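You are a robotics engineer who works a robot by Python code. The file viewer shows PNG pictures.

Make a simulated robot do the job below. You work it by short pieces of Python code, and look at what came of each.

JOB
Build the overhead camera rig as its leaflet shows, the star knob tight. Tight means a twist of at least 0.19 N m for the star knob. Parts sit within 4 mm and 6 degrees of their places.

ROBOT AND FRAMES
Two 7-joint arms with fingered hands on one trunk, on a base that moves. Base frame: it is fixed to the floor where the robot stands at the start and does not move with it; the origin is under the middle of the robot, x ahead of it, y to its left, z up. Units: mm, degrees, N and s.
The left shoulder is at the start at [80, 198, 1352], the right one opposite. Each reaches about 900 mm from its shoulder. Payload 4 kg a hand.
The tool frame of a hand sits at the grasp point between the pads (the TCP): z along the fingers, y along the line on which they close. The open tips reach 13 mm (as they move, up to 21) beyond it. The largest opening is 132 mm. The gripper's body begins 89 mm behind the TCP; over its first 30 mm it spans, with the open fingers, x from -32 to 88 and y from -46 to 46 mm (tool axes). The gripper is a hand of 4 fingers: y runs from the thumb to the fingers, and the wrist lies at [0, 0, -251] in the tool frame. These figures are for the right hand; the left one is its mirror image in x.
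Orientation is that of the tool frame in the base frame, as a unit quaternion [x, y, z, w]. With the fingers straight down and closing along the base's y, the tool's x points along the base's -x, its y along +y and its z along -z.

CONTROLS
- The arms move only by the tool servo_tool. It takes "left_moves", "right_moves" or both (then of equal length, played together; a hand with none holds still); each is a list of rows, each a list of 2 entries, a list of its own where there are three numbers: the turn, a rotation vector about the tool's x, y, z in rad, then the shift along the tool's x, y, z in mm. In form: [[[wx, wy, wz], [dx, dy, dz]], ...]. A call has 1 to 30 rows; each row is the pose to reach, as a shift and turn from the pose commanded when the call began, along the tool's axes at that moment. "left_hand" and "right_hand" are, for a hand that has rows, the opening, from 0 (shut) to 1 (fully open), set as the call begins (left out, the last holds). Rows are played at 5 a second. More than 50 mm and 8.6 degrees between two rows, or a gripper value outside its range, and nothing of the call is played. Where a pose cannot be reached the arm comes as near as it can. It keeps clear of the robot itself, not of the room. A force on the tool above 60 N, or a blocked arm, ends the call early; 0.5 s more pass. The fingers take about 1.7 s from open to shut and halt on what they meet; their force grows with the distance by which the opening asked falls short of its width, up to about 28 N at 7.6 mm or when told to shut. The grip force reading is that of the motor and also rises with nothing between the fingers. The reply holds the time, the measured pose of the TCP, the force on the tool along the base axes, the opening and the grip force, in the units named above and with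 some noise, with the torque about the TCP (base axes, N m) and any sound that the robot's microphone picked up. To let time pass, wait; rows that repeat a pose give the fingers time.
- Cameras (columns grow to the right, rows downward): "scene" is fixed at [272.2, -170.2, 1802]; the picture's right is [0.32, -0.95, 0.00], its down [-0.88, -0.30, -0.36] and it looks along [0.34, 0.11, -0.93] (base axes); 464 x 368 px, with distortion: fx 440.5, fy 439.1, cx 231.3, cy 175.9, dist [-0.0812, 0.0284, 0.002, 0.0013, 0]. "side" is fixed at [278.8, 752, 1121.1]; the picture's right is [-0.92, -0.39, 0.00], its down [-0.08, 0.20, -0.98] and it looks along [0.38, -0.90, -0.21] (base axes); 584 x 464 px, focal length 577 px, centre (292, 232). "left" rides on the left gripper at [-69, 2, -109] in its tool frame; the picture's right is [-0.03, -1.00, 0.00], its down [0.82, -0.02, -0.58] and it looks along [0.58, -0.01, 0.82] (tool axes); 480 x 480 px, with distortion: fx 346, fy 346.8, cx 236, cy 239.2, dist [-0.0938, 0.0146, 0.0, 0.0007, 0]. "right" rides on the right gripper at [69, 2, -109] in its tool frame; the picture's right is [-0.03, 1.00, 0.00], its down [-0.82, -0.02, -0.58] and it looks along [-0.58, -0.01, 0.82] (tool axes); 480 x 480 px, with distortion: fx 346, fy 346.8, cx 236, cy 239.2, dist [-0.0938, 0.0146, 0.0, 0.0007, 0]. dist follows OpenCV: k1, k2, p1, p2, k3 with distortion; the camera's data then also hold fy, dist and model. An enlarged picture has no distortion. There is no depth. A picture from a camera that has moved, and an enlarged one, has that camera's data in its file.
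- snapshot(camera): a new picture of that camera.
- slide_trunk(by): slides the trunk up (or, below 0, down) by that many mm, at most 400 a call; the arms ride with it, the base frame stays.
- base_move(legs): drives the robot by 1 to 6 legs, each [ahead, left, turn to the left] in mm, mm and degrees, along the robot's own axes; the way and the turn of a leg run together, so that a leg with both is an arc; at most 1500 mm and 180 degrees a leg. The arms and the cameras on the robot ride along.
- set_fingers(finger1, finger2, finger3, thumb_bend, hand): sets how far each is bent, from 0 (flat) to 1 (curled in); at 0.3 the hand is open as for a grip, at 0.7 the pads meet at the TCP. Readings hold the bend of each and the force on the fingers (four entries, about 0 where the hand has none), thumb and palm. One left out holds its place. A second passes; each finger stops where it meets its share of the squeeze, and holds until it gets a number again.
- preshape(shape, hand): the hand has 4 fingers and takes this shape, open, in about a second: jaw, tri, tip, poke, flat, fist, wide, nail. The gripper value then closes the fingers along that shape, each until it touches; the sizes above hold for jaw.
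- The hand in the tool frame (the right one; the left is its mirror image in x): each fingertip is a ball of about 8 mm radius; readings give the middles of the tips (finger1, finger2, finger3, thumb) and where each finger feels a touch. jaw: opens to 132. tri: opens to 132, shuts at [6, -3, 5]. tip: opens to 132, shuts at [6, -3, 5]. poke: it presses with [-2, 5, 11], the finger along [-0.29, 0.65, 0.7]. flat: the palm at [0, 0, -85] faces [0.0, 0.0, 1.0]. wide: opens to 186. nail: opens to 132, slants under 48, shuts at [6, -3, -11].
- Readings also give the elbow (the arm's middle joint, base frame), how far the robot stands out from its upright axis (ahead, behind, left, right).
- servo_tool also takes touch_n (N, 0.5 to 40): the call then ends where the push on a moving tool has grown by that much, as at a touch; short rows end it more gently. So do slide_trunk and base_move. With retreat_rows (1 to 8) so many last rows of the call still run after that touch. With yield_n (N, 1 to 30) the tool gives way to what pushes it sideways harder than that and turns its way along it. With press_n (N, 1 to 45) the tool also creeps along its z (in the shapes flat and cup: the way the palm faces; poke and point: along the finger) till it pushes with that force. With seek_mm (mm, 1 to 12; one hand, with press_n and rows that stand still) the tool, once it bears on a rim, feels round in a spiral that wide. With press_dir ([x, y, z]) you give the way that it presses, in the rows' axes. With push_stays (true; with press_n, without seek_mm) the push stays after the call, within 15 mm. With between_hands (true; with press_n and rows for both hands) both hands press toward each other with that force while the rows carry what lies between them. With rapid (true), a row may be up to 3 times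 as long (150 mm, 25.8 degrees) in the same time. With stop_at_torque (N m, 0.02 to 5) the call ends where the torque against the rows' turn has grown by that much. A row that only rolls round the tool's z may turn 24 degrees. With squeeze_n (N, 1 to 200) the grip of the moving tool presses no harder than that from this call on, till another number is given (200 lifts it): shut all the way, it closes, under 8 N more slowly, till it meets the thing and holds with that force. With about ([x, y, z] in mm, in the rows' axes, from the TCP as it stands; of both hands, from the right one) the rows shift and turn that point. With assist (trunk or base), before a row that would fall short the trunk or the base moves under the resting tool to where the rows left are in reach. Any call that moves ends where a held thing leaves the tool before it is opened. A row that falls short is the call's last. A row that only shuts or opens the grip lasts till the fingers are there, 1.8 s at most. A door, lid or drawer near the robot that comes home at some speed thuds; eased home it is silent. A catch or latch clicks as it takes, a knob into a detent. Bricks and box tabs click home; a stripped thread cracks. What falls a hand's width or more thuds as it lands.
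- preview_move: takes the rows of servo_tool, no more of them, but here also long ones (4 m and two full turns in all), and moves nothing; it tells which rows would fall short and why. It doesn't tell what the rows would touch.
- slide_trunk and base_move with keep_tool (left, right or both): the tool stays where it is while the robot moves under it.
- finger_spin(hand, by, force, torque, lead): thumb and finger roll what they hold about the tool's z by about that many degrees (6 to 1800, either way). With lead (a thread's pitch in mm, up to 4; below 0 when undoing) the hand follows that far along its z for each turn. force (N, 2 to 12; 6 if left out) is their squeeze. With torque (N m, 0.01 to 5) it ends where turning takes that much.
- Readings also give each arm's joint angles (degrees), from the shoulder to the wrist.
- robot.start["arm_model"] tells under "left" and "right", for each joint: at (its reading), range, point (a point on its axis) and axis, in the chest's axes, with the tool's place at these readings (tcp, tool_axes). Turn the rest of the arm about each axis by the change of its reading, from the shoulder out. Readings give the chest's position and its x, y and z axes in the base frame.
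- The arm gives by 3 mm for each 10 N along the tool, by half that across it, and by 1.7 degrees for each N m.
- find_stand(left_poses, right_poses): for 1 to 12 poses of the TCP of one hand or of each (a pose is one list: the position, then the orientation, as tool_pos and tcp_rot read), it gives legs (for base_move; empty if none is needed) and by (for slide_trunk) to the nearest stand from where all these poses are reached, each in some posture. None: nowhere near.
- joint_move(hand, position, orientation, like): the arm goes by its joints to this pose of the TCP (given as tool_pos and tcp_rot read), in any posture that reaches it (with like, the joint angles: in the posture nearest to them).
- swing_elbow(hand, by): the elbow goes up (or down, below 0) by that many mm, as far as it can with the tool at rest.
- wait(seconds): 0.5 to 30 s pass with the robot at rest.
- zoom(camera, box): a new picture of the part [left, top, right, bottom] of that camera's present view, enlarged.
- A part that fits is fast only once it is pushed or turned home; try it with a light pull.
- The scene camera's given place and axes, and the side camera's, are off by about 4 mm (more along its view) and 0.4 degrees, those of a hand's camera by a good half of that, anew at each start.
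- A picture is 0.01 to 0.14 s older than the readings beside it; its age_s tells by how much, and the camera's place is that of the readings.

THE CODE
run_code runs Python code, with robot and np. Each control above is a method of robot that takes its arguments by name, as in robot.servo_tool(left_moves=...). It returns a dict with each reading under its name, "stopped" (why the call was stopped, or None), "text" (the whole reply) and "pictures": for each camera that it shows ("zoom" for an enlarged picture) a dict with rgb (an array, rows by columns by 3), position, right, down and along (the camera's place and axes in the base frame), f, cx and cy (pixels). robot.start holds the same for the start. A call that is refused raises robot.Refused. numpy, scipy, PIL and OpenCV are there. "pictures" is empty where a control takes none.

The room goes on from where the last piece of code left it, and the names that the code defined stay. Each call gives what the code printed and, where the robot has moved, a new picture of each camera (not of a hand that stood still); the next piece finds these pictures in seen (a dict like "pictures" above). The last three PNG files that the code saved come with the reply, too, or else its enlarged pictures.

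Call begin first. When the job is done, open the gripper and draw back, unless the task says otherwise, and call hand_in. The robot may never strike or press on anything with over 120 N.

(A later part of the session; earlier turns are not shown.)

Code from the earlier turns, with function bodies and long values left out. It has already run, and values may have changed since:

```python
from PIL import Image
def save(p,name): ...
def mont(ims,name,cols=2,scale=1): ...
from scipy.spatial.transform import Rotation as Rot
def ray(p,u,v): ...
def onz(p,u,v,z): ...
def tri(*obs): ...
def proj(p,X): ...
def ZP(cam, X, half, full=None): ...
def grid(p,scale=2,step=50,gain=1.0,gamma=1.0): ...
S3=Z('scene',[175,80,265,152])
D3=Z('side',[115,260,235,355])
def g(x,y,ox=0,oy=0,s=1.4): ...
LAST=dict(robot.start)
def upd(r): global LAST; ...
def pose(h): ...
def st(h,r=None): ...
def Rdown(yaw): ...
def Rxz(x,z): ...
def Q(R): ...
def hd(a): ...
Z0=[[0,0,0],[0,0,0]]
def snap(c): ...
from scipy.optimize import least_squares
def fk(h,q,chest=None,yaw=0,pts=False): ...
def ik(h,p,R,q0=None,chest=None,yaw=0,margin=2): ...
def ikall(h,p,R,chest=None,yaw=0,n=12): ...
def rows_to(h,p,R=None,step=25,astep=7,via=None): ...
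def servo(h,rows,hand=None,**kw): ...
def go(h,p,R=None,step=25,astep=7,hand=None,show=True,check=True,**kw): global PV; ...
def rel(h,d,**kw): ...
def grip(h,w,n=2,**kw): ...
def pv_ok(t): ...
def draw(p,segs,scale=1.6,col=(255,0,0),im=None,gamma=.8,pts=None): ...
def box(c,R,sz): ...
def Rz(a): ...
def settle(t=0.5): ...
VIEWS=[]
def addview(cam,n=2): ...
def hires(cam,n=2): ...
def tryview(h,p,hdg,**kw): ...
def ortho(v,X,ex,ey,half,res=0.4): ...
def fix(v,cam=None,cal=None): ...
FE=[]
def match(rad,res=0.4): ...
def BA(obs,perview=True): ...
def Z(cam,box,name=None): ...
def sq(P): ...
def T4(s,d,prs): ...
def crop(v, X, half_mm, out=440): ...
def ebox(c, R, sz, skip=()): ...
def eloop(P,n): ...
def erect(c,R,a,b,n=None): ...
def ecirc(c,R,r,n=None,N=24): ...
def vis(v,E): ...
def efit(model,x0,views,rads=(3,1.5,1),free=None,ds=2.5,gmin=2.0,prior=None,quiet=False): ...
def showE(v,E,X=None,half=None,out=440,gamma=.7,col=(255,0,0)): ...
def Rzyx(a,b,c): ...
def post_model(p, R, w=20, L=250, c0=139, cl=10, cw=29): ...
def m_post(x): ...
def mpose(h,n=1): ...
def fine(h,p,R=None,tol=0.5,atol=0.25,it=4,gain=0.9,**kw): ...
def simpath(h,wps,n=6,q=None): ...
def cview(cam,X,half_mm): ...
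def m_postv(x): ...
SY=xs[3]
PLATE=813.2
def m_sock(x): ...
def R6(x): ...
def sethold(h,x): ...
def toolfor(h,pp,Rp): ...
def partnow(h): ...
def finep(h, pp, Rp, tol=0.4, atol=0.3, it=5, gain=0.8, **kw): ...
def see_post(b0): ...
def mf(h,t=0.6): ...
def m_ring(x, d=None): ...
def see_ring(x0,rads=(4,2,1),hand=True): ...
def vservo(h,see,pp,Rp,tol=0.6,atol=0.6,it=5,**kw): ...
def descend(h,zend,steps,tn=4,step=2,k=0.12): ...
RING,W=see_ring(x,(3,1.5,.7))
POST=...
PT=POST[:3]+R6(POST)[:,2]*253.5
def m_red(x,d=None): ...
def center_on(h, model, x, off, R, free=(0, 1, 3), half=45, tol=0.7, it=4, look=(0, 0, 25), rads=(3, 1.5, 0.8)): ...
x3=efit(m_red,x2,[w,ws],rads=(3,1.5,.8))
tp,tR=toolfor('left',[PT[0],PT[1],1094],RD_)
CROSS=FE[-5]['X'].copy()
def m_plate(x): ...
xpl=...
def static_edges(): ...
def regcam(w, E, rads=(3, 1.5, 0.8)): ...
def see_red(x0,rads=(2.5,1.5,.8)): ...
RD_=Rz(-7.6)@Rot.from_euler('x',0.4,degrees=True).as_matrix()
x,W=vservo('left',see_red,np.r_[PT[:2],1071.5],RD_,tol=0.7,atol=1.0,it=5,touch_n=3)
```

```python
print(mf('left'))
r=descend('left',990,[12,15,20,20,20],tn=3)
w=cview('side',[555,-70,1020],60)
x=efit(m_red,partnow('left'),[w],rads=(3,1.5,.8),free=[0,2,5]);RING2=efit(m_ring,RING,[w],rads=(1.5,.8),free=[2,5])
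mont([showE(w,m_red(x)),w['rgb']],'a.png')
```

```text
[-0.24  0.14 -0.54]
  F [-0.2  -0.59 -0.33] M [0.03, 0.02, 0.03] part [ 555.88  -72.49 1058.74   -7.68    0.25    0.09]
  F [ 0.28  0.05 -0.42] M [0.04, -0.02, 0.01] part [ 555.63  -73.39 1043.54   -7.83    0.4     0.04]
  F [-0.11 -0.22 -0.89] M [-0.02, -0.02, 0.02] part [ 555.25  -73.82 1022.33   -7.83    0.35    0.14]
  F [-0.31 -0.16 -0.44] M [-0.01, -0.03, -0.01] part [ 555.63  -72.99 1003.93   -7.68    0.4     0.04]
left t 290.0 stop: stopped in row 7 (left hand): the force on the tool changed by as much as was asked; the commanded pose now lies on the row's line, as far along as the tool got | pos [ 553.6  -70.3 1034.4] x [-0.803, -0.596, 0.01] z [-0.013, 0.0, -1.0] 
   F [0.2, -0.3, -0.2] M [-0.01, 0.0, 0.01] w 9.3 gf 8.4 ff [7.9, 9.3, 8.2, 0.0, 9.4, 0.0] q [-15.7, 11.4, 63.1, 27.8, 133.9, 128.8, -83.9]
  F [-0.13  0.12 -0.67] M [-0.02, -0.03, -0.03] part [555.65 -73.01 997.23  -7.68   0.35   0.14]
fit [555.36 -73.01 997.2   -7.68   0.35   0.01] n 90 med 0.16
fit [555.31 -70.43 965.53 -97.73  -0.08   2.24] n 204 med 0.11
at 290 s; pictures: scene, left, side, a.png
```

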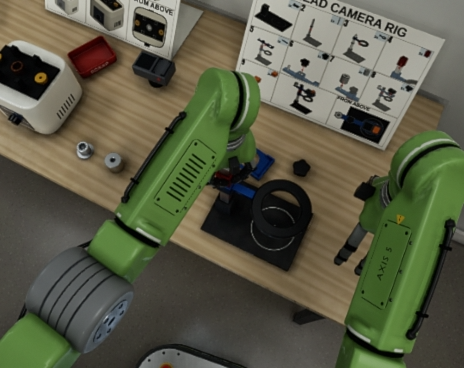

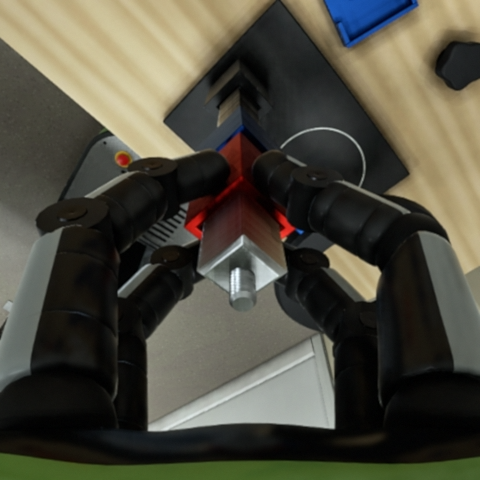

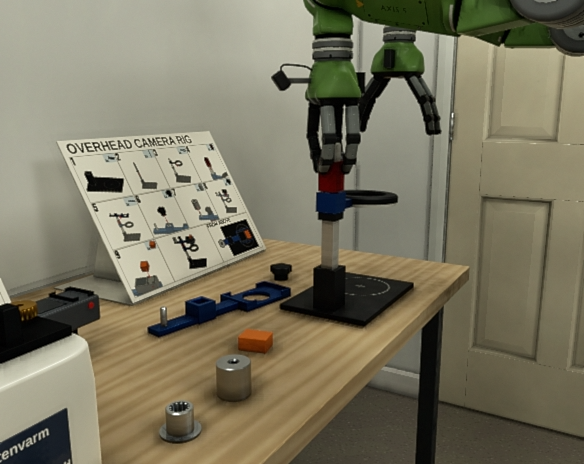

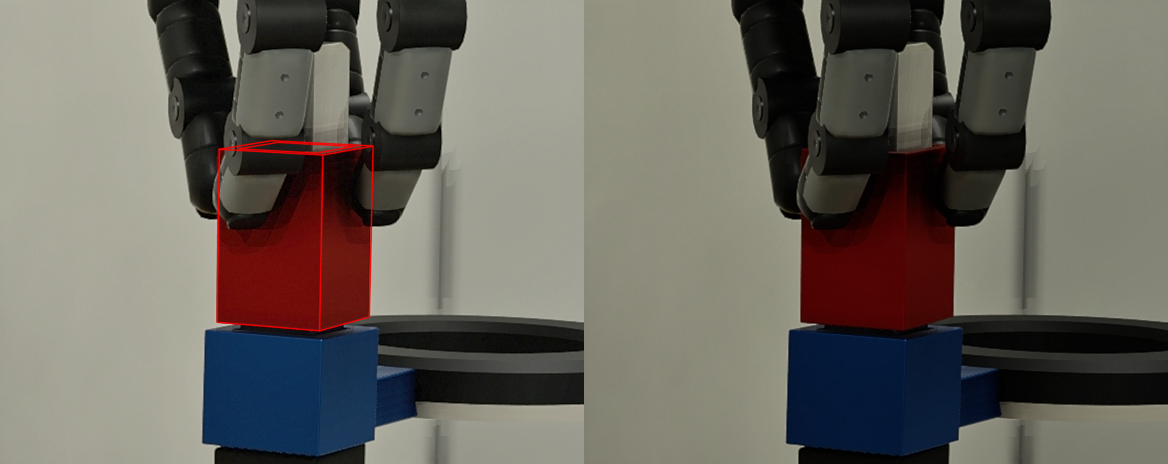

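```python
r=servo('left',[Z0]*10,press_n=8);st('left')
w=cview('side',[555,-70,1000],45);x=efit(m_red,partnow('left'),[w],rads=(3,1.5,.8),free=[0,2,5]);RING2=efit(m_ring,RING,[w],rads=(1.5,.8),free=[2,5])
grip('left',0.38,n=4)
rel('left',[0,0,85],step=8,touch_n=3,show=False)
go('left',[540,90,1120],None,show=False)
W=[cview('side',[555,-70,1020],70),cview('scene',[555,-70,1030],40)]
RED=efit(m_red,x,W,rads=(2,1,.7));RING,_=see_ring(RING,(1.5,.7))
mont([w['rgb'],showE(W[0],m_red(RED))],'a.png')
```

```text
left t 293.0 stop: None | pos [ 553.9  -70.  1032.7] x [-0.803, -0.596, 0.003] z [-0.004, 0.001, -1.0] 
   F [-0.2, 0.2, 7.7] M [0.05, -0.03, -0.01] w 9.3 gf 10.2 ff [10.1, 11.6, 10.0, 0.0, 11.8, 0.0] q [-15.7, 11.4, 62.5, 28.2, 134.4, 128.0, -83.5]
fit [555.71 -71.91 994.85  -7.68   0.4   -0.7 ] n 93 med 0.12
fit [555.31 -70.43 965.44 -97.73  -0.08   1.59] n 154 med 0.1
  !! off by 8.605230967266273
fit [555.44 -70.71 995.46  -7.2    1.38   0.12] n 220 med 0.08
fit [555.6  -70.46 965.54 -97.74  -0.24   2.16] n 671 med 0.07
at 303 s; pictures: scene, right, left, side, a.png
```

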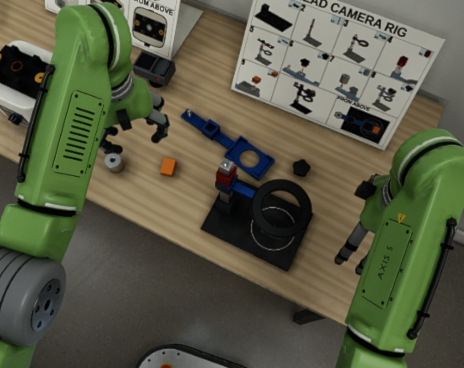

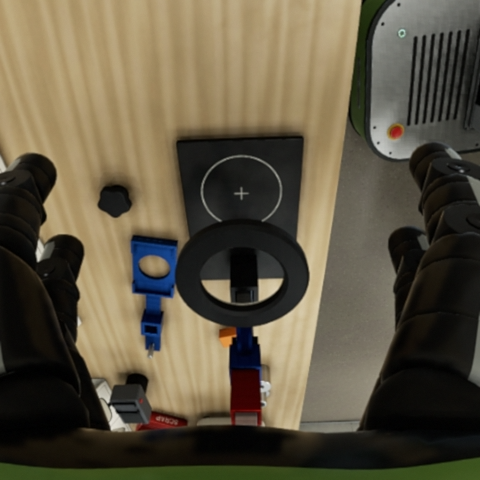

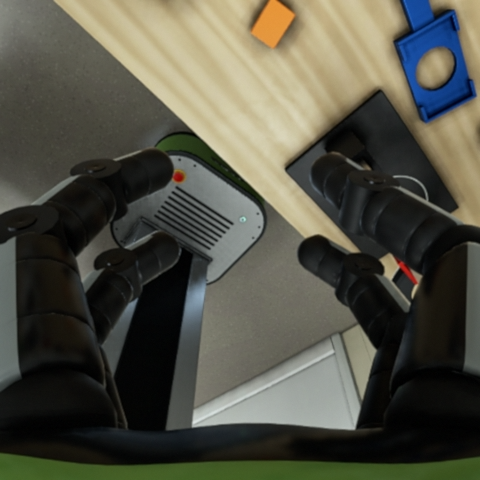

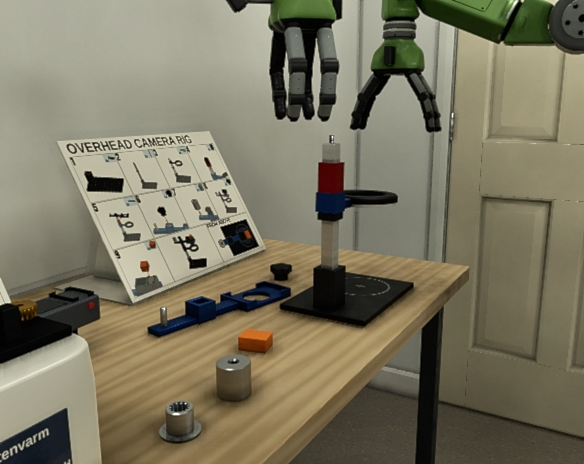

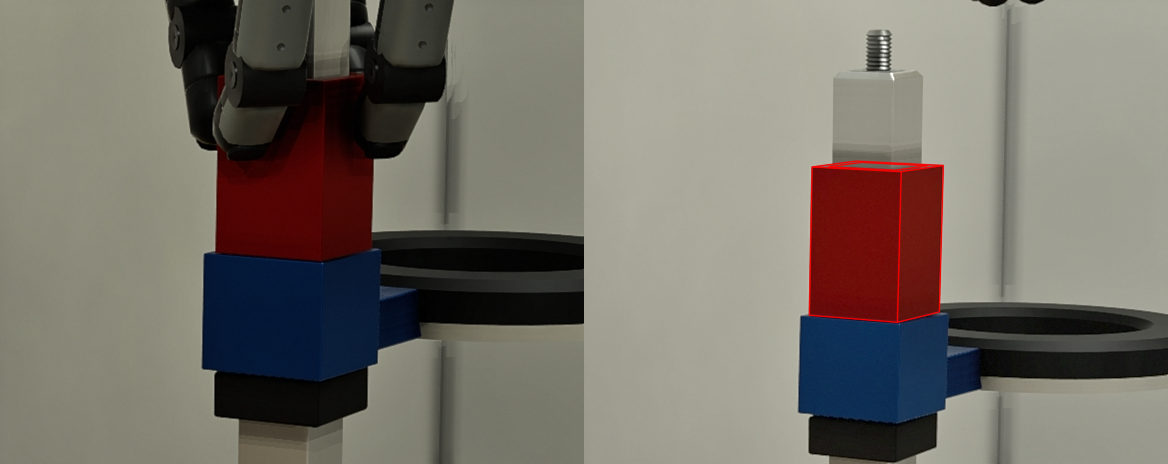

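```python
AD=[33.4,29.4,22,26,10,87,120,104,65,14.5,25]
def m_arm(x,d=None):
    so,sh,si,bw,bt,bl,D,cl,cw,ch,hr=AD if d is None else d
    R=R6(x);o=np.array(x[:3]);z=R[:,2];ex=R[:,0];ey=R[:,1]
    E=ebox(o+z*sh/2,R,[so,so,sh],skip=[(2,-1)])+erect(o+z*sh,R,si,si)
    E+=[e for e in ebox(o-ex*(bl+so/2)/2+z*bt/2,R,[bl-so/2,bw,bt],skip=[(0,1)])]
    E+=ebox(o+ex*(D-cl/2+so/2)/2+z*bt/2,R,[D-cl/2-so/2,bw,bt],skip=[(0,1),(0,-1)])
    c=o+ex*D
    for s in(1,-1):
        E.append((c+s*ex*cl/2-ey*cw/2+z*ch,c+s*ex*cl/2+ey*cw/2+z*ch,[z,s*ex]))
        E.append((c-ex*cl/2+s*ey*cw/2,c+ex*cl/2+s*ey*cw/2,[s*ey]))
        E.append((o+s*ey*so/2-ex*so/2,o+s*ey*so/2+ex*so/2,[s*ey]))
        for t in(1,-1):
            k=c+s*ex*cl/2+t*ey*cw/2
            E.append((k,k+z*ch,[s*ex,t*ey]));E.append((k+z*ch,k+z*ch-s*ex*20,[z,t*ey]))
    E.append((c+ex*cl/2-ey*cw/2,c+ex*cl/2+ey*cw/2,[ex]))
    return E
V=[fix(v) for v in VIEWS]
y=efit(lambda x:m_arm(x[:6],x[6:]),np.r_[730.6,29.8,801,-109.2,0,0,AD],[V[i] for i in(0,1,5,8,9,10,12,13,14)],rads=(2,1,.7),free=[0,1,3]+list(range(6,16)))
xa=y[:6];AD=list(y[6:])
pin=tri((fix(S3),*g(103,223)),(fix(D3),235,231))[0];print('pin',R6(xa).T@(pin-xa[:3]))
Wa=[cview('scene',xa[:3]+R6(xa)[:,0]*40,120),cview('side',xa[:3]+R6(xa)[:,0]*20,60)]
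xa2=efit(m_arm,xa,Wa,rads=(2,1,.7),free=[0,1,3])
mont([showE(w,m_arm(xa)) for w in Wa]+[showE(V[1],m_arm(xa),xa[:3]+R6(xa)[:,0]*120,70),showE(V[10],m_arm(xa),xa[:3]+R6(xa)[:,0]*-20,70)],'a.png')
```

```text
fit [ 729.91   30.03  801.   -109.29    0.      0.     33.72   29.13   21.34   25.34    9.69   87.58  119.97  105.14   64.59   15.22   25.  ] n 2203 med 0.18
pin [-67.79   0.25  37.09]
fit [ 729.52   29.95  801.   -109.19    0.      0.  ] n 579 med 0.15
at 303 s; pictures: a.png
```

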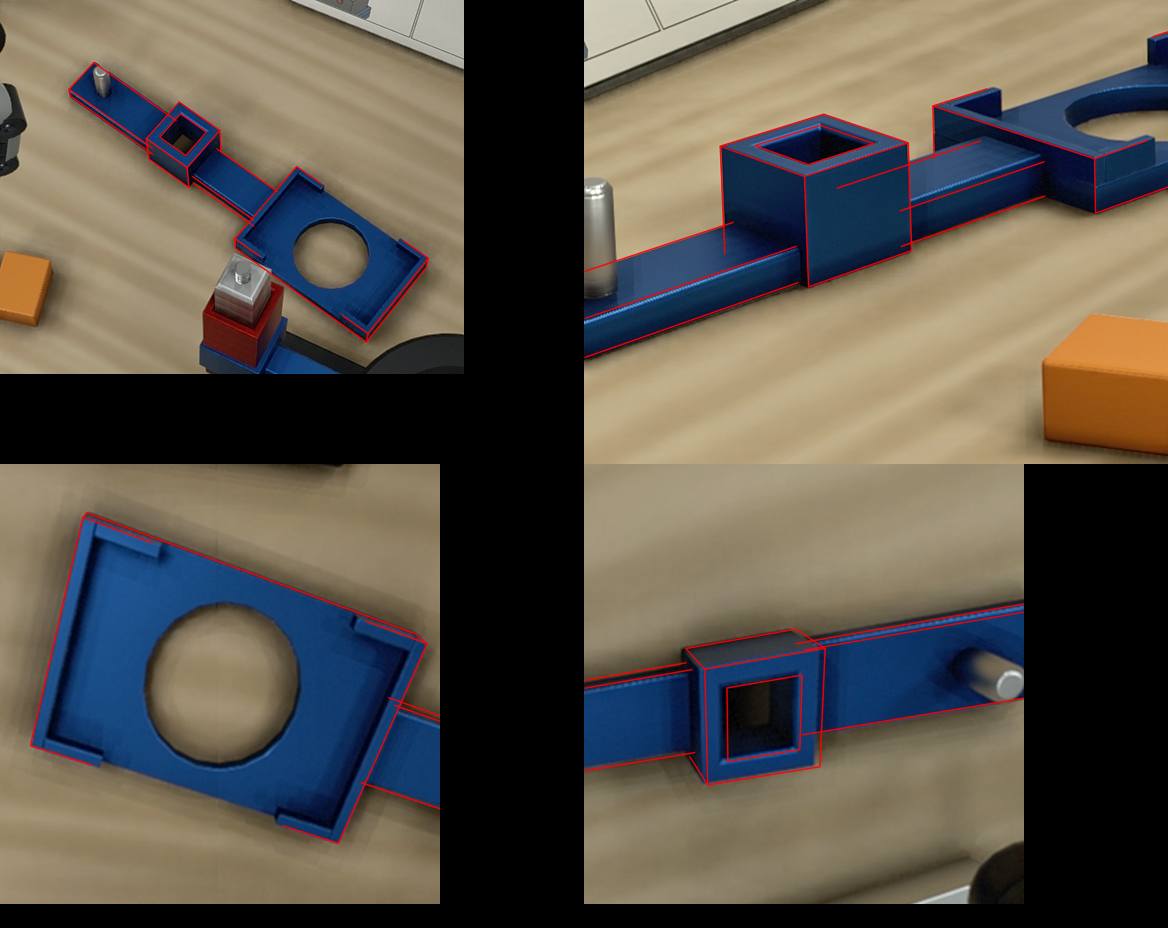

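```python
go('right',[470,-440,1075],None,show=False,hand=0.5)
r=upd(robot.base_move(legs=[[180,80,0]]));print(r['stopped'],r['robot x, y, heading'],r['chest position'])
Ra=Rdown(xa[3]-45)
go('left',[720,100,1000],Ra,show=False,hand=0.36)
upd(robot.slide_trunk(by=-40))
go('left',[xa[0],xa[1],900],Ra,step=15)
x2,w=center_on('left',m_arm,xa,np.array([0,0,60.]),Ra,half=70,tol=1.5,it=3,look=(0,0,15))
print(x2-xa);Image.fromarray(showE(w,m_arm(x2))).save('a.png')
```

```text
!! off by 4.713809499757064
None [164.7, -49.9, -0.3] [168.1, -49.6, 1432.8]
  !! off by 5.243090691567356
left t 313.4 stop: None | pos [730.5  32.6 901.7] x [-0.901, -0.435, 0.001] z [0.001, -0.004, -1.0] 
   F [-0.2, 0.8, -0.4] M [-0.01, -0.04, 0.02] w 48.0 gf 0.1 ff [0.1, 0.0, 0.1, 0.1, 0.0, 0.0] q [-13.3, 9.6, 52.4, 29.7, 143.9, 111.4, -87.2]
  !! off by 3.1412565015995453
  err [  0.08  -0.73 -40.7 ] [ 0.22  0.05 -0.05]
  err [ 0.39 -0.64 -0.1 ] [ 0.25 -0.06 -0.05]
[ 0.68  0.93  0.   -0.07  0.    0.  ]
at 317 s; pictures: scene, right, left, side, a.png
```

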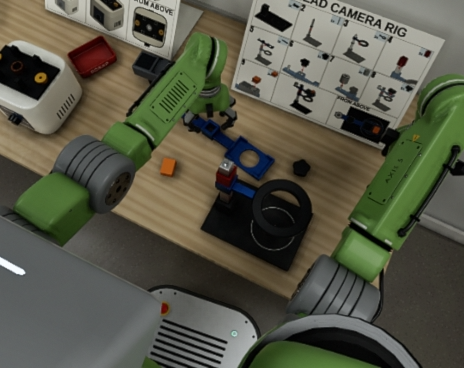

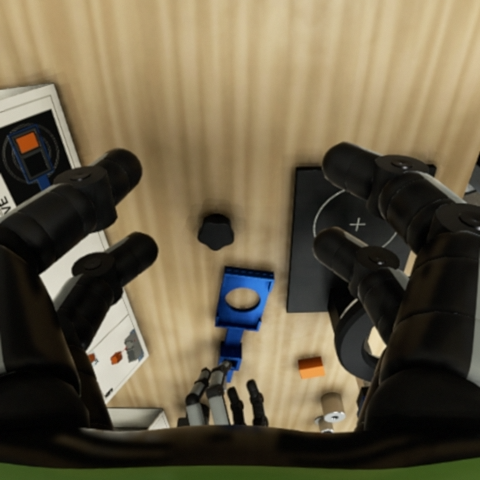

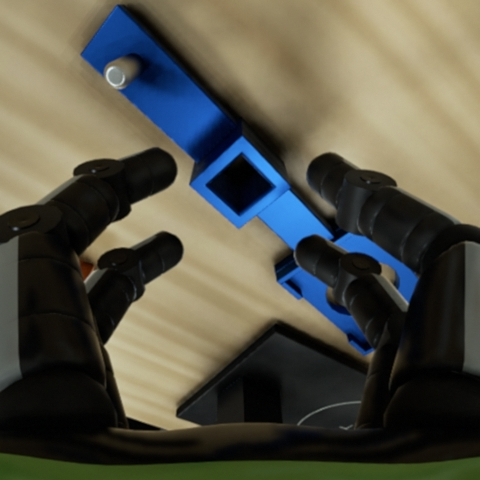

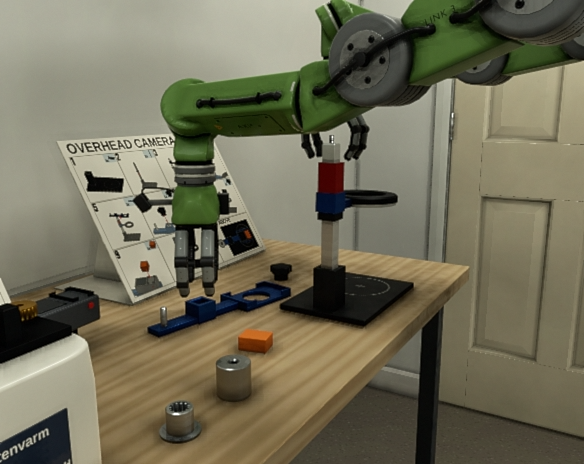

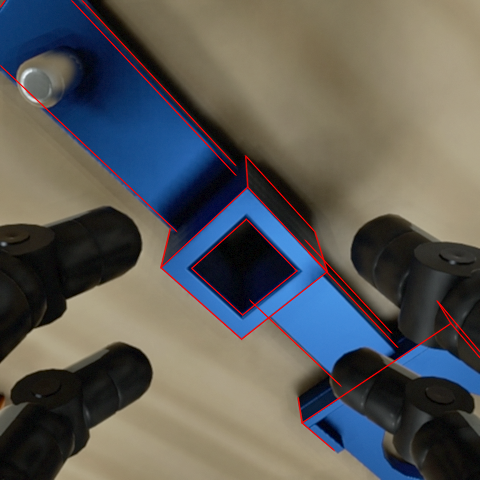

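```python
x2,w=center_on('left',m_arm,x2,np.array([0,0,26.]),Ra,half=70,tol=1.2,it=4,look=(0,0,15))
r=grip('left',0.0,n=6,squeeze_n=20);st('left');print(r['left_fingertips'],r.get('left_touch'))
def see_arm(x0,rads=(3,1.5,.8),hand=True):
    ex=R6(x0)[:,0]
    W=[cview('side',x0[:3]+[0,0,10],45),cview('side',x0[:3]+ex*110,50),cview('scene',x0[:3]+ex*120,70),cview('scene',x0[:3]-ex*30,60)]
    return efit(m_arm,x0,W,rads=rads),W
x3,W=see_arm(x2);sethold('left',x3)
rel('left',[0,0,20],step=4,show=False);print(mf('left'),LAST['left_moment'],LAST['left_finger forces'])
x3,W=see_arm(partnow('left'));print(partnow('left'))
mont([showE(w,m_arm(x3)) for w in W],'a.png')
```

```text
err [  0.34  -0.62 -34.1 ] [ 0.25 -0.06 -0.05]
  err [-0.77 -0.95 -0.4 ] [ 0.25 -0.06 -0.05]
  err [ 0.45  1.17 -0.2 ] [ 0.22  0.05 -0.05]
  err [-0.34 -0.85 -0.1 ] [ 0.25 -0.06 -0.05]
left t 323.5 stop: None | pos [730.8  31.1 826.7] x [-0.901, -0.435, 0.003] z [-0.001, -0.004, -1.0] 
   F [-0.1, 0.8, 0.1] M [0.02, 0.02, 0.0] w 14.7 gf 14.7 ff [12.1, 11.3, 11.8, 0.1, 11.0, 0.0] q [-13.4, 16.4, 37.0, 27.5, 150.8, 96.7, -80.2]
[[-18.2, 12.5, 4.2], [18.2, 11.9, 4.4], [17.8, -13.7, 4.2], [-18.8, -13.4, 4.2]] [[-15.4, 7.7, 4.6], [15.1, 8.9, 5.2], [15.2, -9.7, 4.7], [-15.2, -9.3, 4.5]]
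fit [ 730.54   29.1   801.23 -109.64    0.19    0.1 ] n 703 med 0.15
in hand [ 1.03 -1.6  25.48]
[ 0.01 -0.12 -2.28] [0.08, -0.04, -0.01] [17.7, 16.9, 16.9, 0.1, 17.4, 0.0]
fit [ 730.56   29.13  821.63 -109.3    -0.4     1.27] n 657 med 0.13
[ 729.08   29.96  820.62 -109.64    0.23    0.26]
at 326 s; pictures: scene, left, side, a.png
```

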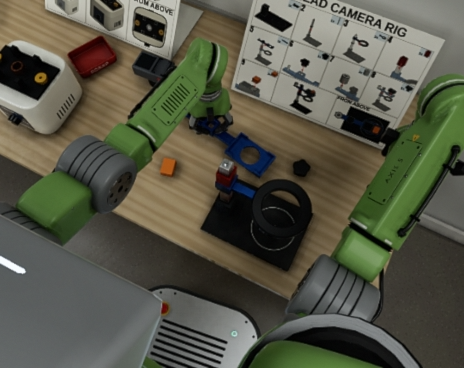

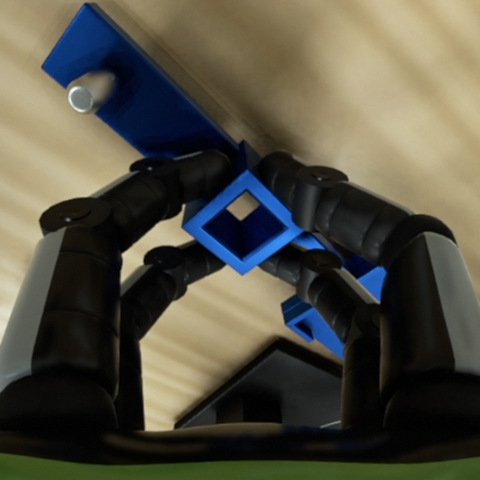

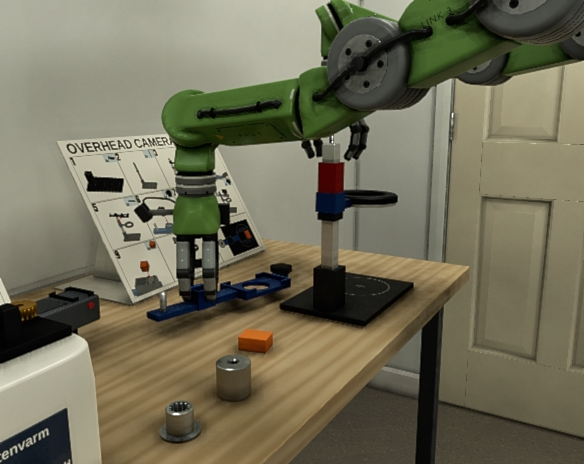

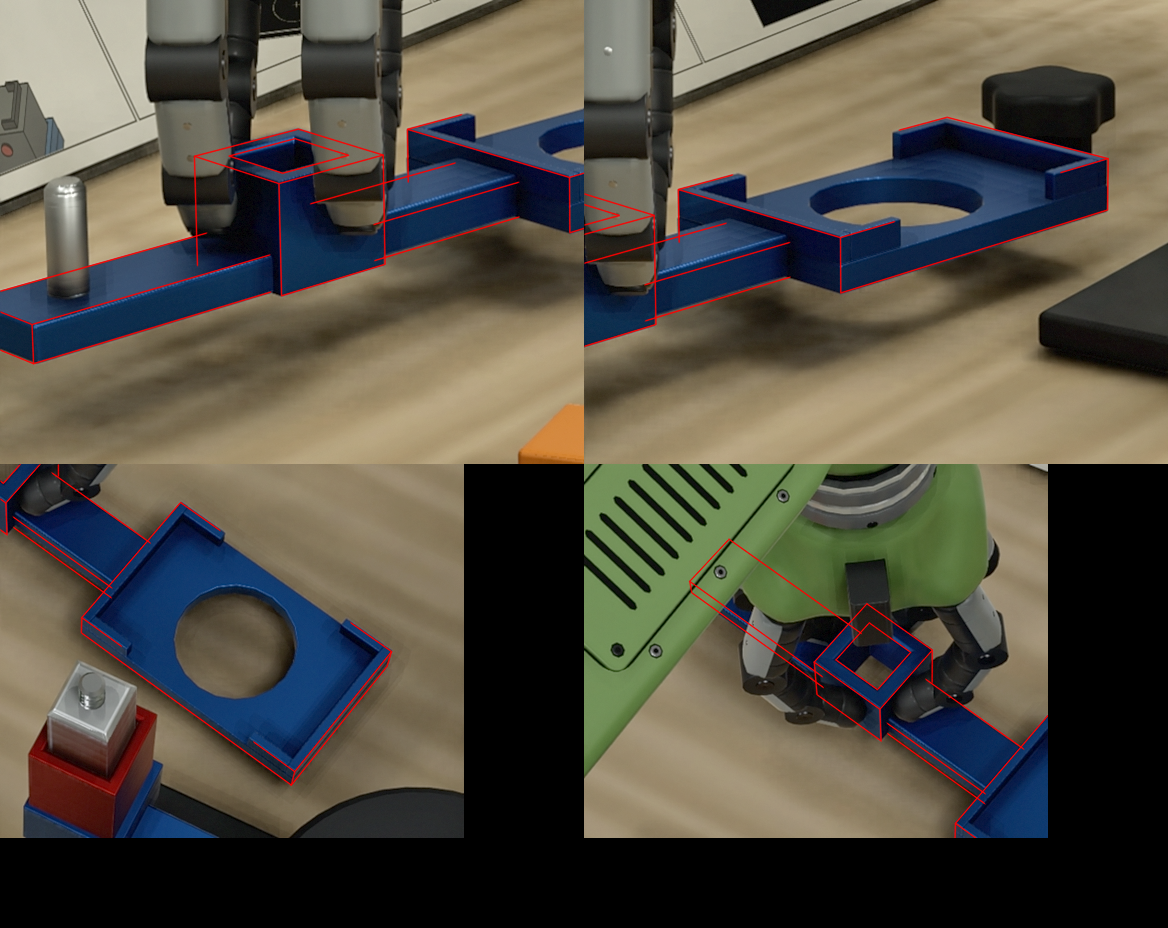

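```python
sethold('left',x3)
rel('left',[5,25,120],step=12,show=False)
upd(robot.slide_trunk(by=40));print(LAST['chest position'])
RA_=Rz(-97.6)
tp,tR=toolfor('left',[735,40,1118],RA_);go('left',tp,tR,step=15)
r=upd(robot.base_move(legs=[[-180,-50,0]]));print(r['stopped'],r['robot x, y, heading'],r['chest position'])
POST=efit(m_postv,POST,[cview('side',[555,-70,1055],40),cview('scene',[555,-70,1060],40),cview('side',[555,-70,920],50)],rads=(1.5,.7));PT=POST[:3]+R6(POST)[:,2]*253.5;print(PT)
tp,tR=toolfor('left',[PT[0],PT[1],1100],RA_);go('left',tp,tR,step=10,touch_n=3)
x,W=see_arm(partnow('left'),(5,3,1.5,.8));print(partnow('left'))
mont([showE(w,m_arm(x)+m_postv(POST)) for w in W],'a.png')
```

```text
in hand [ 0.06 -2.99 24.48]
[165.0, -50.4, 1432.2]
left t 331.8 stop: None | pos [ 732.    44.  1142.3] x [-0.794, -0.608, 0.011] z [0.007, -0.027, -1.0] 
   F [-0.2, -0.1, -2.4] M [0.08, 0.01, 0.01] w 13.9 gf 19.7 ff [20.2, 19.9, 19.9, 0.0, 21.1, 0.0] q [-11.3, 11.7, 81.1, 19.6, 123.4, 145.5, -98.8]
None [-21.2, -97.0, 0.1] [-18.2, -101.2, 1432.1]
fit [555.03 -69.6  814.48  -7.27   0.44   0.19] n 123 med 0.1
[ 555.63  -71.65 1067.97]
left t 337.8 stop: None | pos [ 554.5  -67.3 1123.9] x [-0.797, -0.604, 0.01] z [0.006, -0.025, -1.0] 
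   F [-0.8, -0.8, -2.7] M [0.08, -0.03, -0.01] w 13.9 gf 20.2 ff [20.6, 20.1, 20.3, 0.1, 22.2, 0.1] q [-18.0, 16.0, 72.0, 23.0, 125.7, 142.2, -89.8]
fit [ 555.74  -70.61 1099.    -98.09    0.54    0.2 ] n 618 med 0.13
[ 556.42  -70.34 1099.5   -97.87    0.1    -0.02]
at 338 s; pictures: scene, right, left, side, a.png
```

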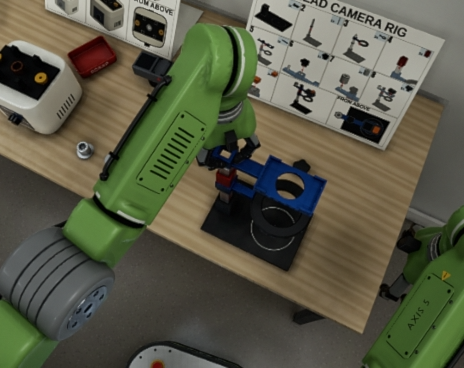

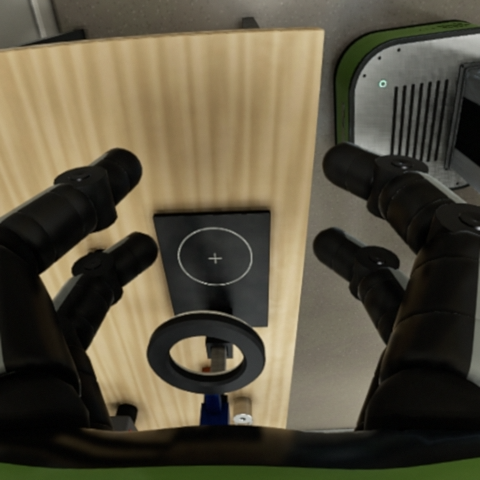

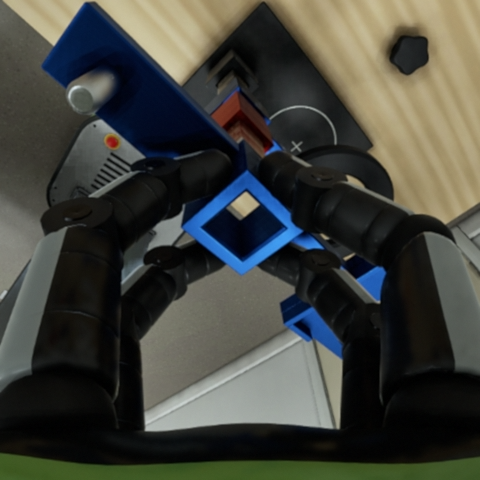

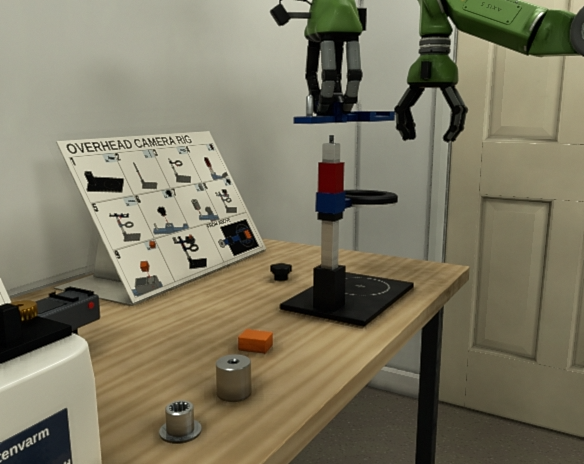

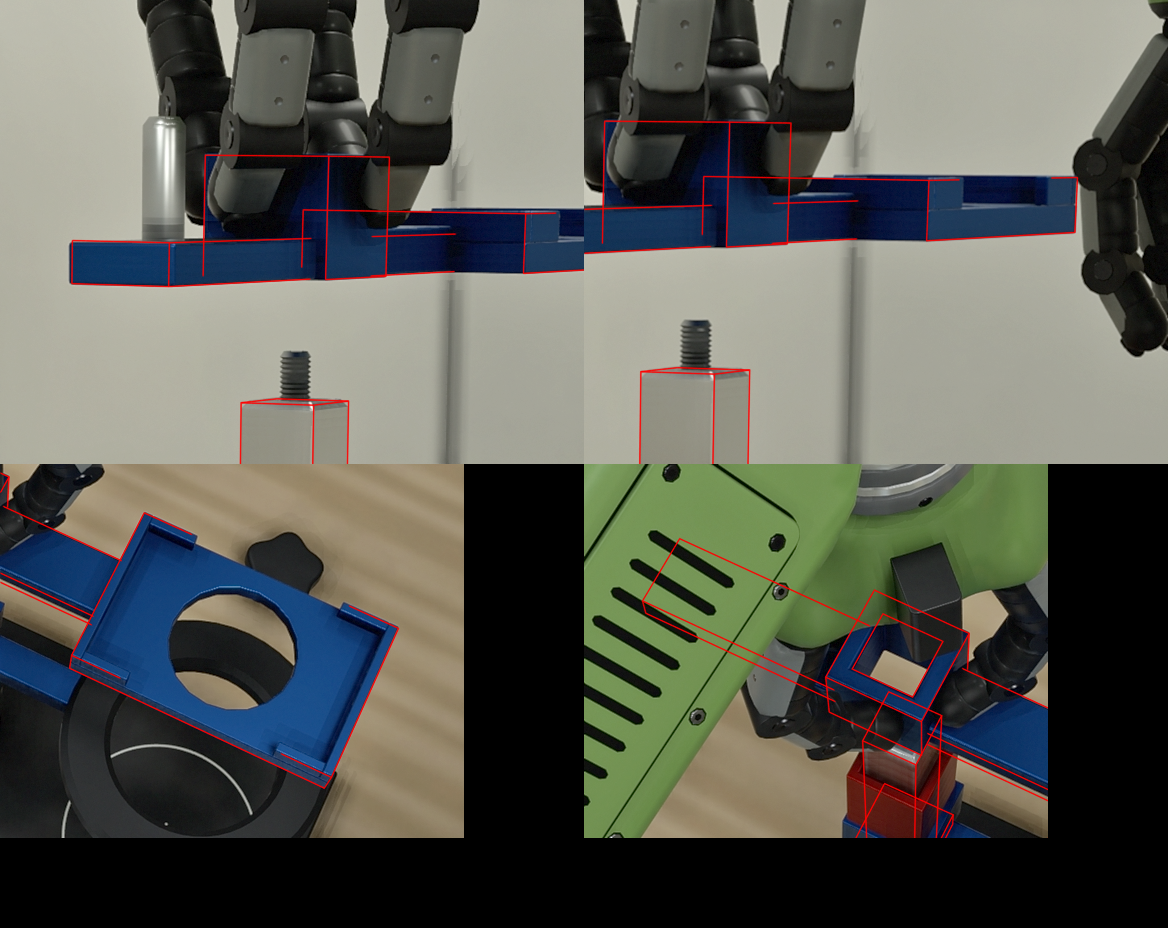

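```python
sethold('left',x)
RA_=Rz(-97.5)@Rot.from_euler('y',0.4,degrees=True).as_matrix()
x,W=vservo('left',lambda x0:see_arm(x0,(2.5,1.5,.8)),np.r_[PT[:2],1071.5],RA_,tol=0.7,atol=0.7,it=6,touch_n=3)
if np.linalg.norm(x[:2]-PT[:2])<1.2:
    r=descend('left',1035,[11,12,12],tn=3.5,step=1.5)
x,W=see_arm(partnow('left'),(2.5,1.5,.8))
mont([showE(W[0],m_arm(x)),showE(W[3],m_arm(x))],'a.png')
```

```text
in hand [ 0.76 -2.79 24.99]
fit [ 555.71  -70.62 1098.98  -98.09    0.5     0.18] n 616 med 0.14
in hand [ 0.79 -2.77 25.  ]
  visual err [ 0.08  1.03 27.48] [-0.28 -0.47 -0.59]
finep 0 err [-0.67 -1.59  1.05] ang [0.07 0.27 0.63]
fit [ 555.71  -72.47 1071.29  -97.12   -0.59    0.29] n 645 med 0.13
in hand [-0.3  -2.62 26.24]
  visual err [ 0.08 -0.82 -0.21] [-0.03  0.6   0.38]
finep 0 err [ 1.76 -0.1  -2.49] ang [-0.17 -0.06 -0.12]
fit [ 556.06  -71.9  1070.86  -97.57   -0.05    0.28] n 665 med 0.13
in hand [ 0.86 -1.97 24.39]
  visual err [ 0.43 -0.26 -0.64] [-0.11  0.06 -0.07]
  F [ 0.23 -0.21 -1.71] M [0.05, -0.02, 0.03] part [ 555.55  -70.66 1060.26  -97.57   -0.1     0.38]
  F [-0.11  0.07 -1.69] M [0.07, 0.03, 0.0] part [ 555.09  -70.84 1049.36  -97.57    0.      0.43]
left t 350.0 stop: stopped in row 8 (left hand): the force on the tool changed by as much as was asked; the commanded pose now lies on the row's line, as far along as the tool got | pos [ 554.6  -68.4 1066.4] x [-0.789, -0.614, 0.01] z [0.002, -0.018, -1.0] 
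   F [0.1, 0.4, -2.3] M [0.07, -0.03, -0.01] w 14.0 gf 19.7 ff [21.0, 22.8, 22.0, 0.0, 26.2, 0.0] q [-18.3, 13.9, 63.3, 29.2, 131.3, 133.9, -83.2]
  F [-0.08 -0.31 -1.87] M [0.07, 0.0, 0.0] part [ 554.39  -71.54 1043.06  -97.57    0.      0.43]
fit [ 555.29  -71.5  1042.45  -97.84    0.02    0.55] n 690 med 0.17
at 351 s; pictures: scene, left, side, a.png
```

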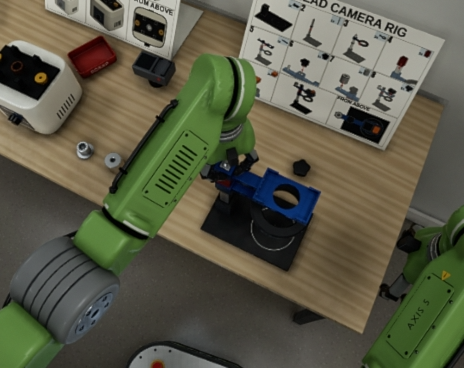

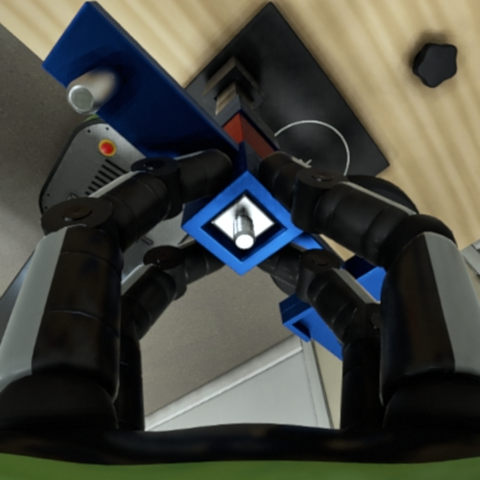

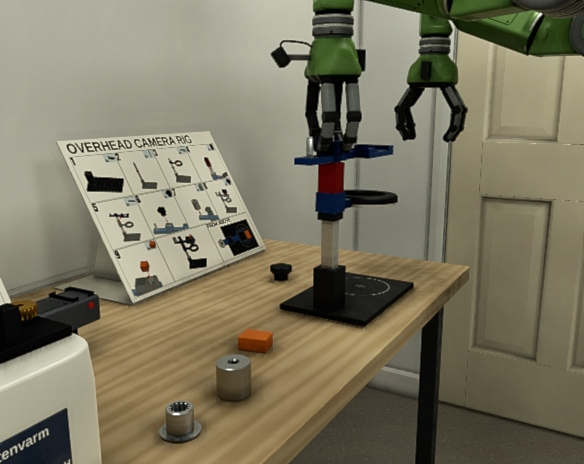

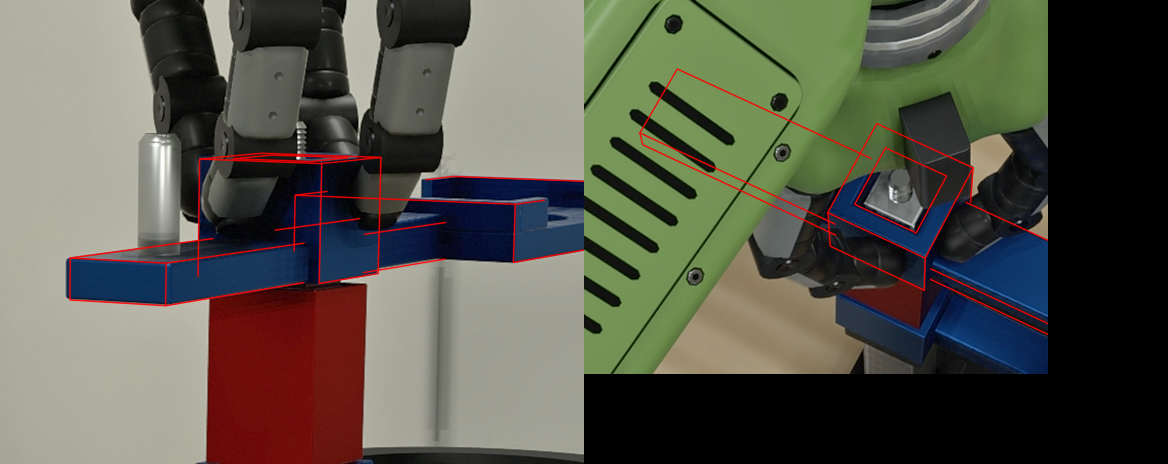

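```python
r=servo('left',[Z0]*10,press_n=8);st('left')
x,W=see_arm(partnow('left'),(3,1.5,.8))
grip('left',0.36,n=4)
rel('left',[0,0,60],step=8,touch_n=3,show=False)
go('left',[520,150,1125],None,show=False)
ARM,W=see_arm(x,(4,2,1,.7));RING,_=see_ring(RING,(1.5,.7))
POST=efit(m_postv,POST,[cview('scene',[555,-70,1060],40),cview('side',[555,-70,920],50),cview('scene',[555,-70,930],40)],rads=(1.5,.7));PT=POST[:3]+R6(POST)[:,2]*253.5;print(PT)
K1=cview('side',[700,-210,815],30);K2=cview('scene',[700,-210,820],30);K3=cview('side',[555,-71,1065],30);K4=cview('scene',[555,-71,1075],30)
mont([grid(k,1,gamma=.6) for k in(K1,K2,K3,K4)],'a.png')
```

```text
left t 353.0 stop: None | pos [ 554.7  -69.7 1064.7] x [-0.79, -0.613, 0.001] z [0.009, -0.014, -1.0] 
   F [-0.8, 0.6, 5.4] M [0.19, -0.03, -0.01] w 14.2 gf 19.8 ff [23.4, 24.0, 23.0, 0.0, 26.9, 0.0] q [-18.4, 14.1, 62.7, 29.4, 131.5, 133.4, -82.8]
fit [ 555.72  -71.59 1039.89  -97.75    0.02    1.23] n 706 med 0.15
  !! off by 8.09011742807235
fit [ 555.94  -70.97 1040.65  -97.86   -0.17    2.26] n 729 med 0.15
fit [555.78 -70.52 965.37 -97.74  -0.23   2.03] n 565 med 0.08
fit [556.35 -68.79 813.81  -7.7    0.9   -0.25] n 224 med 0.09
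[ 554.73  -72.59 1067.28]
at 363 s; pictures: scene, right, left, side, a.png
```

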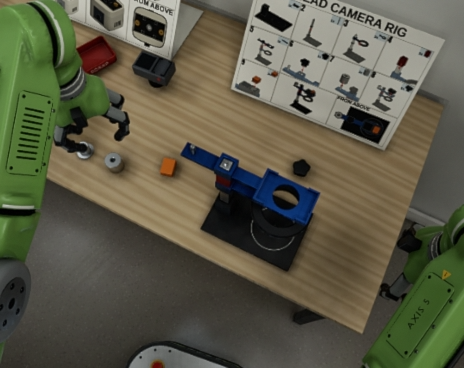

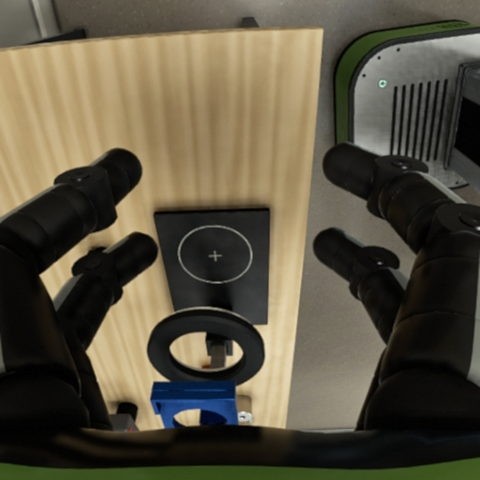

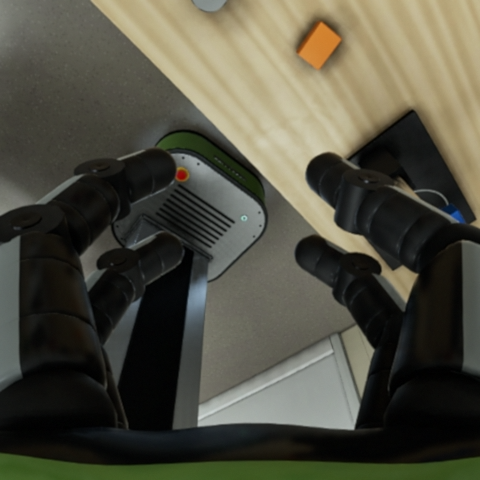

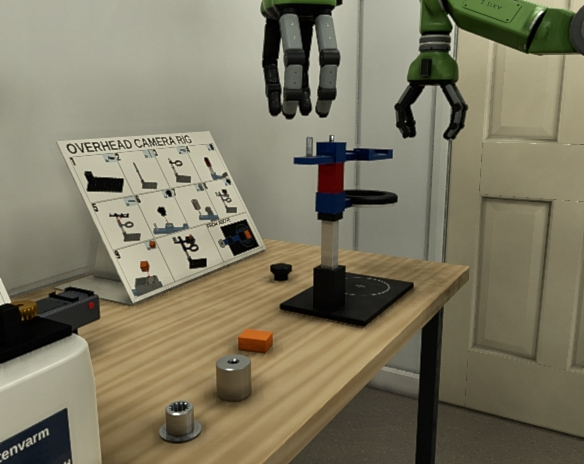

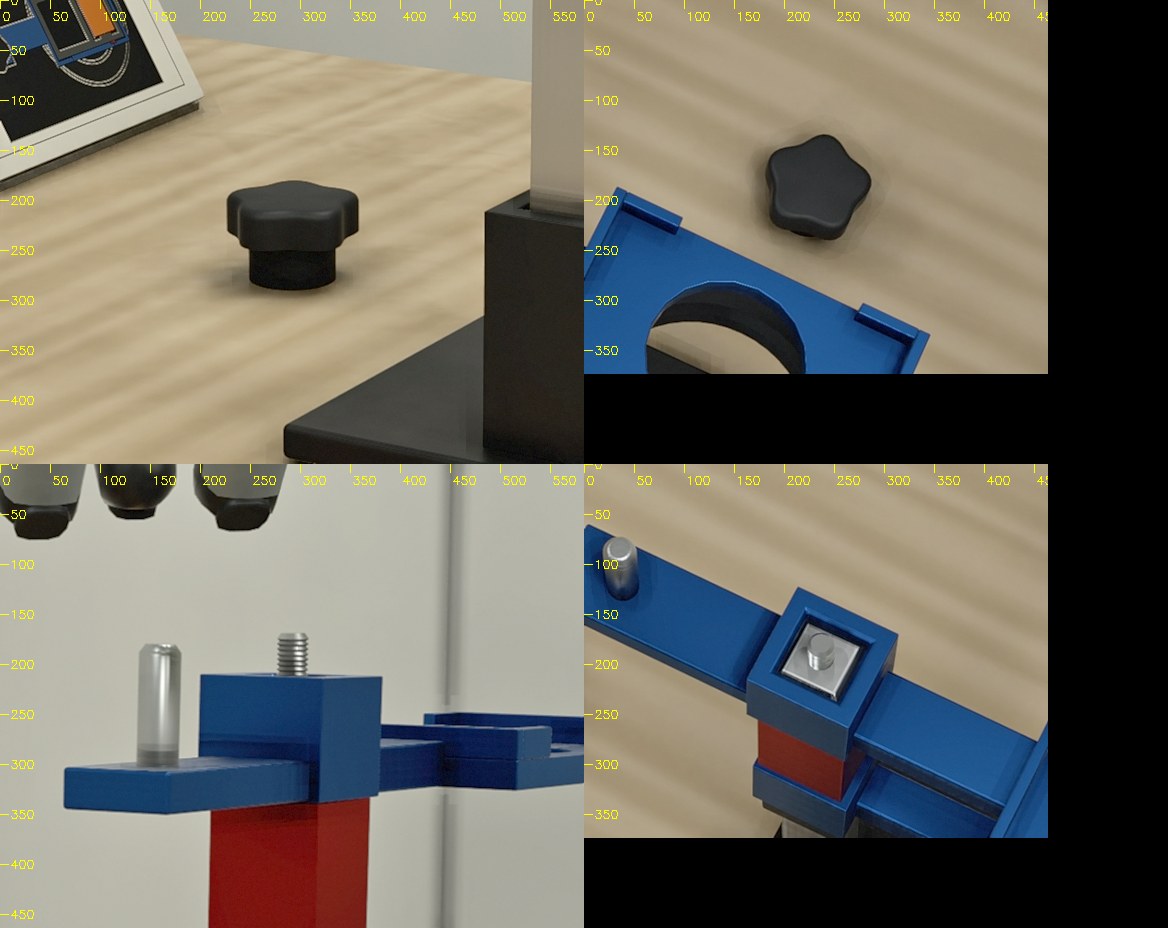

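```python
STUD,res=tri((K3,292,169),(K4,236,178));print('stud',STUD,res)
def m_knob(x,d=None):
    r0,r1,h,hs,rh=KD if d is None else d
    R=R6(x);o=np.array(x[:3]);z=R[:,2];N=40;E=[]
    th=np.arange(N)*2*np.pi/N;rr=r0+r1*np.cos(5*th)
    P=[R@[r*np.cos(t),r*np.sin(t),0] for r,t in zip(rr,th)]
    for i in range(N):
        a,b=P[i],P[(i+1)%N];n=np.cross(b-a,z);n/=np.linalg.norm(n)
        E.append((o+a+z*h,o+b+z*h,[z]));E.append((o+a+z*hs,o+b+z*hs,[n]))
    for i in range(24):
        a,b=[R@[rh*np.cos(t),rh*np.sin(t),0] for t in(i*np.pi/12,(i+1)*np.pi/12)];E.append((o+a,o+b,[(a+b)/np.linalg.norm(a+b)]))
    return E
KD=[19,2,25,13.5,13.5]
kc=tri((K1,293,197),(K2,234,184))[0];l=onz(K2,287,183,kc[2]-2)-kc;ka=np.degrees(np.arctan2(l[1],l[0]));print(kc,ka)
y=efit(lambda x:m_knob(x[:6],x[6:]),np.r_[kc[:2],801,ka,0,0,KD],[K1,K2]+[V[i] for i in(1,2,3,5,6,10)],rads=(2,1,.7),free=[0,1,3,6,7,8,9,10]);xk=y[:6];KD=list(y[6:])
mont([showE(K1,m_knob(xk),xk[:3]+[0,0,13],30),showE(V[2],m_knob(xk),xk[:3]+[0,0,13],30)],'a.png')
# forearm underside seen earlier (left TCP 846, shoulder 245,148)
sd=fix(snap('side'),'side')
for uv in[(180,143),(215,146),(260,142),(300,139)]:
    o,d=ray(sd,*uv);n=np.array([118,485,0.]);X=o+d*((np.array([730,30,0])-o)@n)/(d@n);print('dist from wrist axis',np.linalg.norm(X[:2]-[730,30]).round(),'above TCP',(X[2]-846).round())
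print(fk('left',[-13.4,12,46,28.5,147,105,-84],chest=[166,-50,1392],pts=True))
for ch in[(130,-200,1430),(160,-130,1430),(130,-200,1390)]:
  for j4 in(5,15,30,45):
    def f(q):
        a,B=fk('right',q,ch,0);return np.r_[a-[xk[0],xk[1],826],200*Rot.from_matrix(B@Rdown(180).T).as_rotvec(),0.1*(q[3]-j4)]
    s=least_squares(f,[-15,20,30,j4,150,95,30]);P=fk('right',s.x,ch,0,pts=True);d=P[4]-P[5]
    print(ch,s.x.round(),np.abs(s.fun[:6]).max().round(1),'slope',np.degrees(np.arctan2(d[2],np.linalg.norm(d[:2]))).round())
```

```text
stud [ 555.9   -71.54 1080.51] [0.23 0.23]
[ 699.24 -210.04  826.72] -69.34321365524917
fit [ 699.65 -209.64  801.    -68.74    0.      0.     19.51    2.02   25.52   13.73   14.19] n 336 med 0.16
dist from wrist axis 30.0 above TCP 223.0
dist from wrist axis 41.0 above TCP 222.0
dist from wrist axis 123.0 above TCP 230.0
dist from wrist axis 188.0 above TCP 237.0
[[ 244.7   147.6  1492.2 ]
 [ 244.8   147.6  1392.2 ]
 [ 278.94  139.49 1228.03]
 [ 436.03  102.08 1169.74]
 [ 528.68   79.95 1127.84]
 [ 730.18   32.02 1115.35]
 [ 729.91   31.96 1045.35]
 [ 729.13   31.83  863.95]]
(130, -200, 1430) [-21.  38.  21.   5. 159.  76.  90.] 0.0 slope 26.0
(130, -200, 1430) [-21.  36.  17.  15. 157.  81.  88.] 0.0 slope 22.0
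(130, -200, 1430) [-21.  37.   6.  30. 155.  87.  85.] 0.0 slope 17.0
(130, -200, 1430) [-21.  48. -17.  45. 154.  90.  85.] 0.0 slope 15.0
(160, -130, 1430) [-14.  13.  50.   5. 157.  81.  81.] 0.0 slope 22.0
(160, -130, 1430) [-14.  12.  45.  15. 155.  86.  79.] 0.0 slope 18.0
(160, -130, 1430) [-14.  13.  34.  30. 152.  92.  77.] 0.0 slope 13.0
(160, -130, 1430) [-14.  17.  20.  45. 150.  98.  74.] 0.0 slope 8.0
(130, -200, 1390) [-21.  28.  38.   5. 155.  85.  86.] 0.0 slope 18.0
(130, -200, 1390) [-21.  27.  34.  15. 153.  90.  84.] 0.0 slope 15.0
(130, -200, 1390) [-21.  28.  23.  30. 151.  97.  82.] 0.0 slope 9.0
(130, -200, 1390) [-21.  33.   7.  45. 148. 102.  79.] 0.0 slope 5.0
at 363 s; pictures: a.png
```

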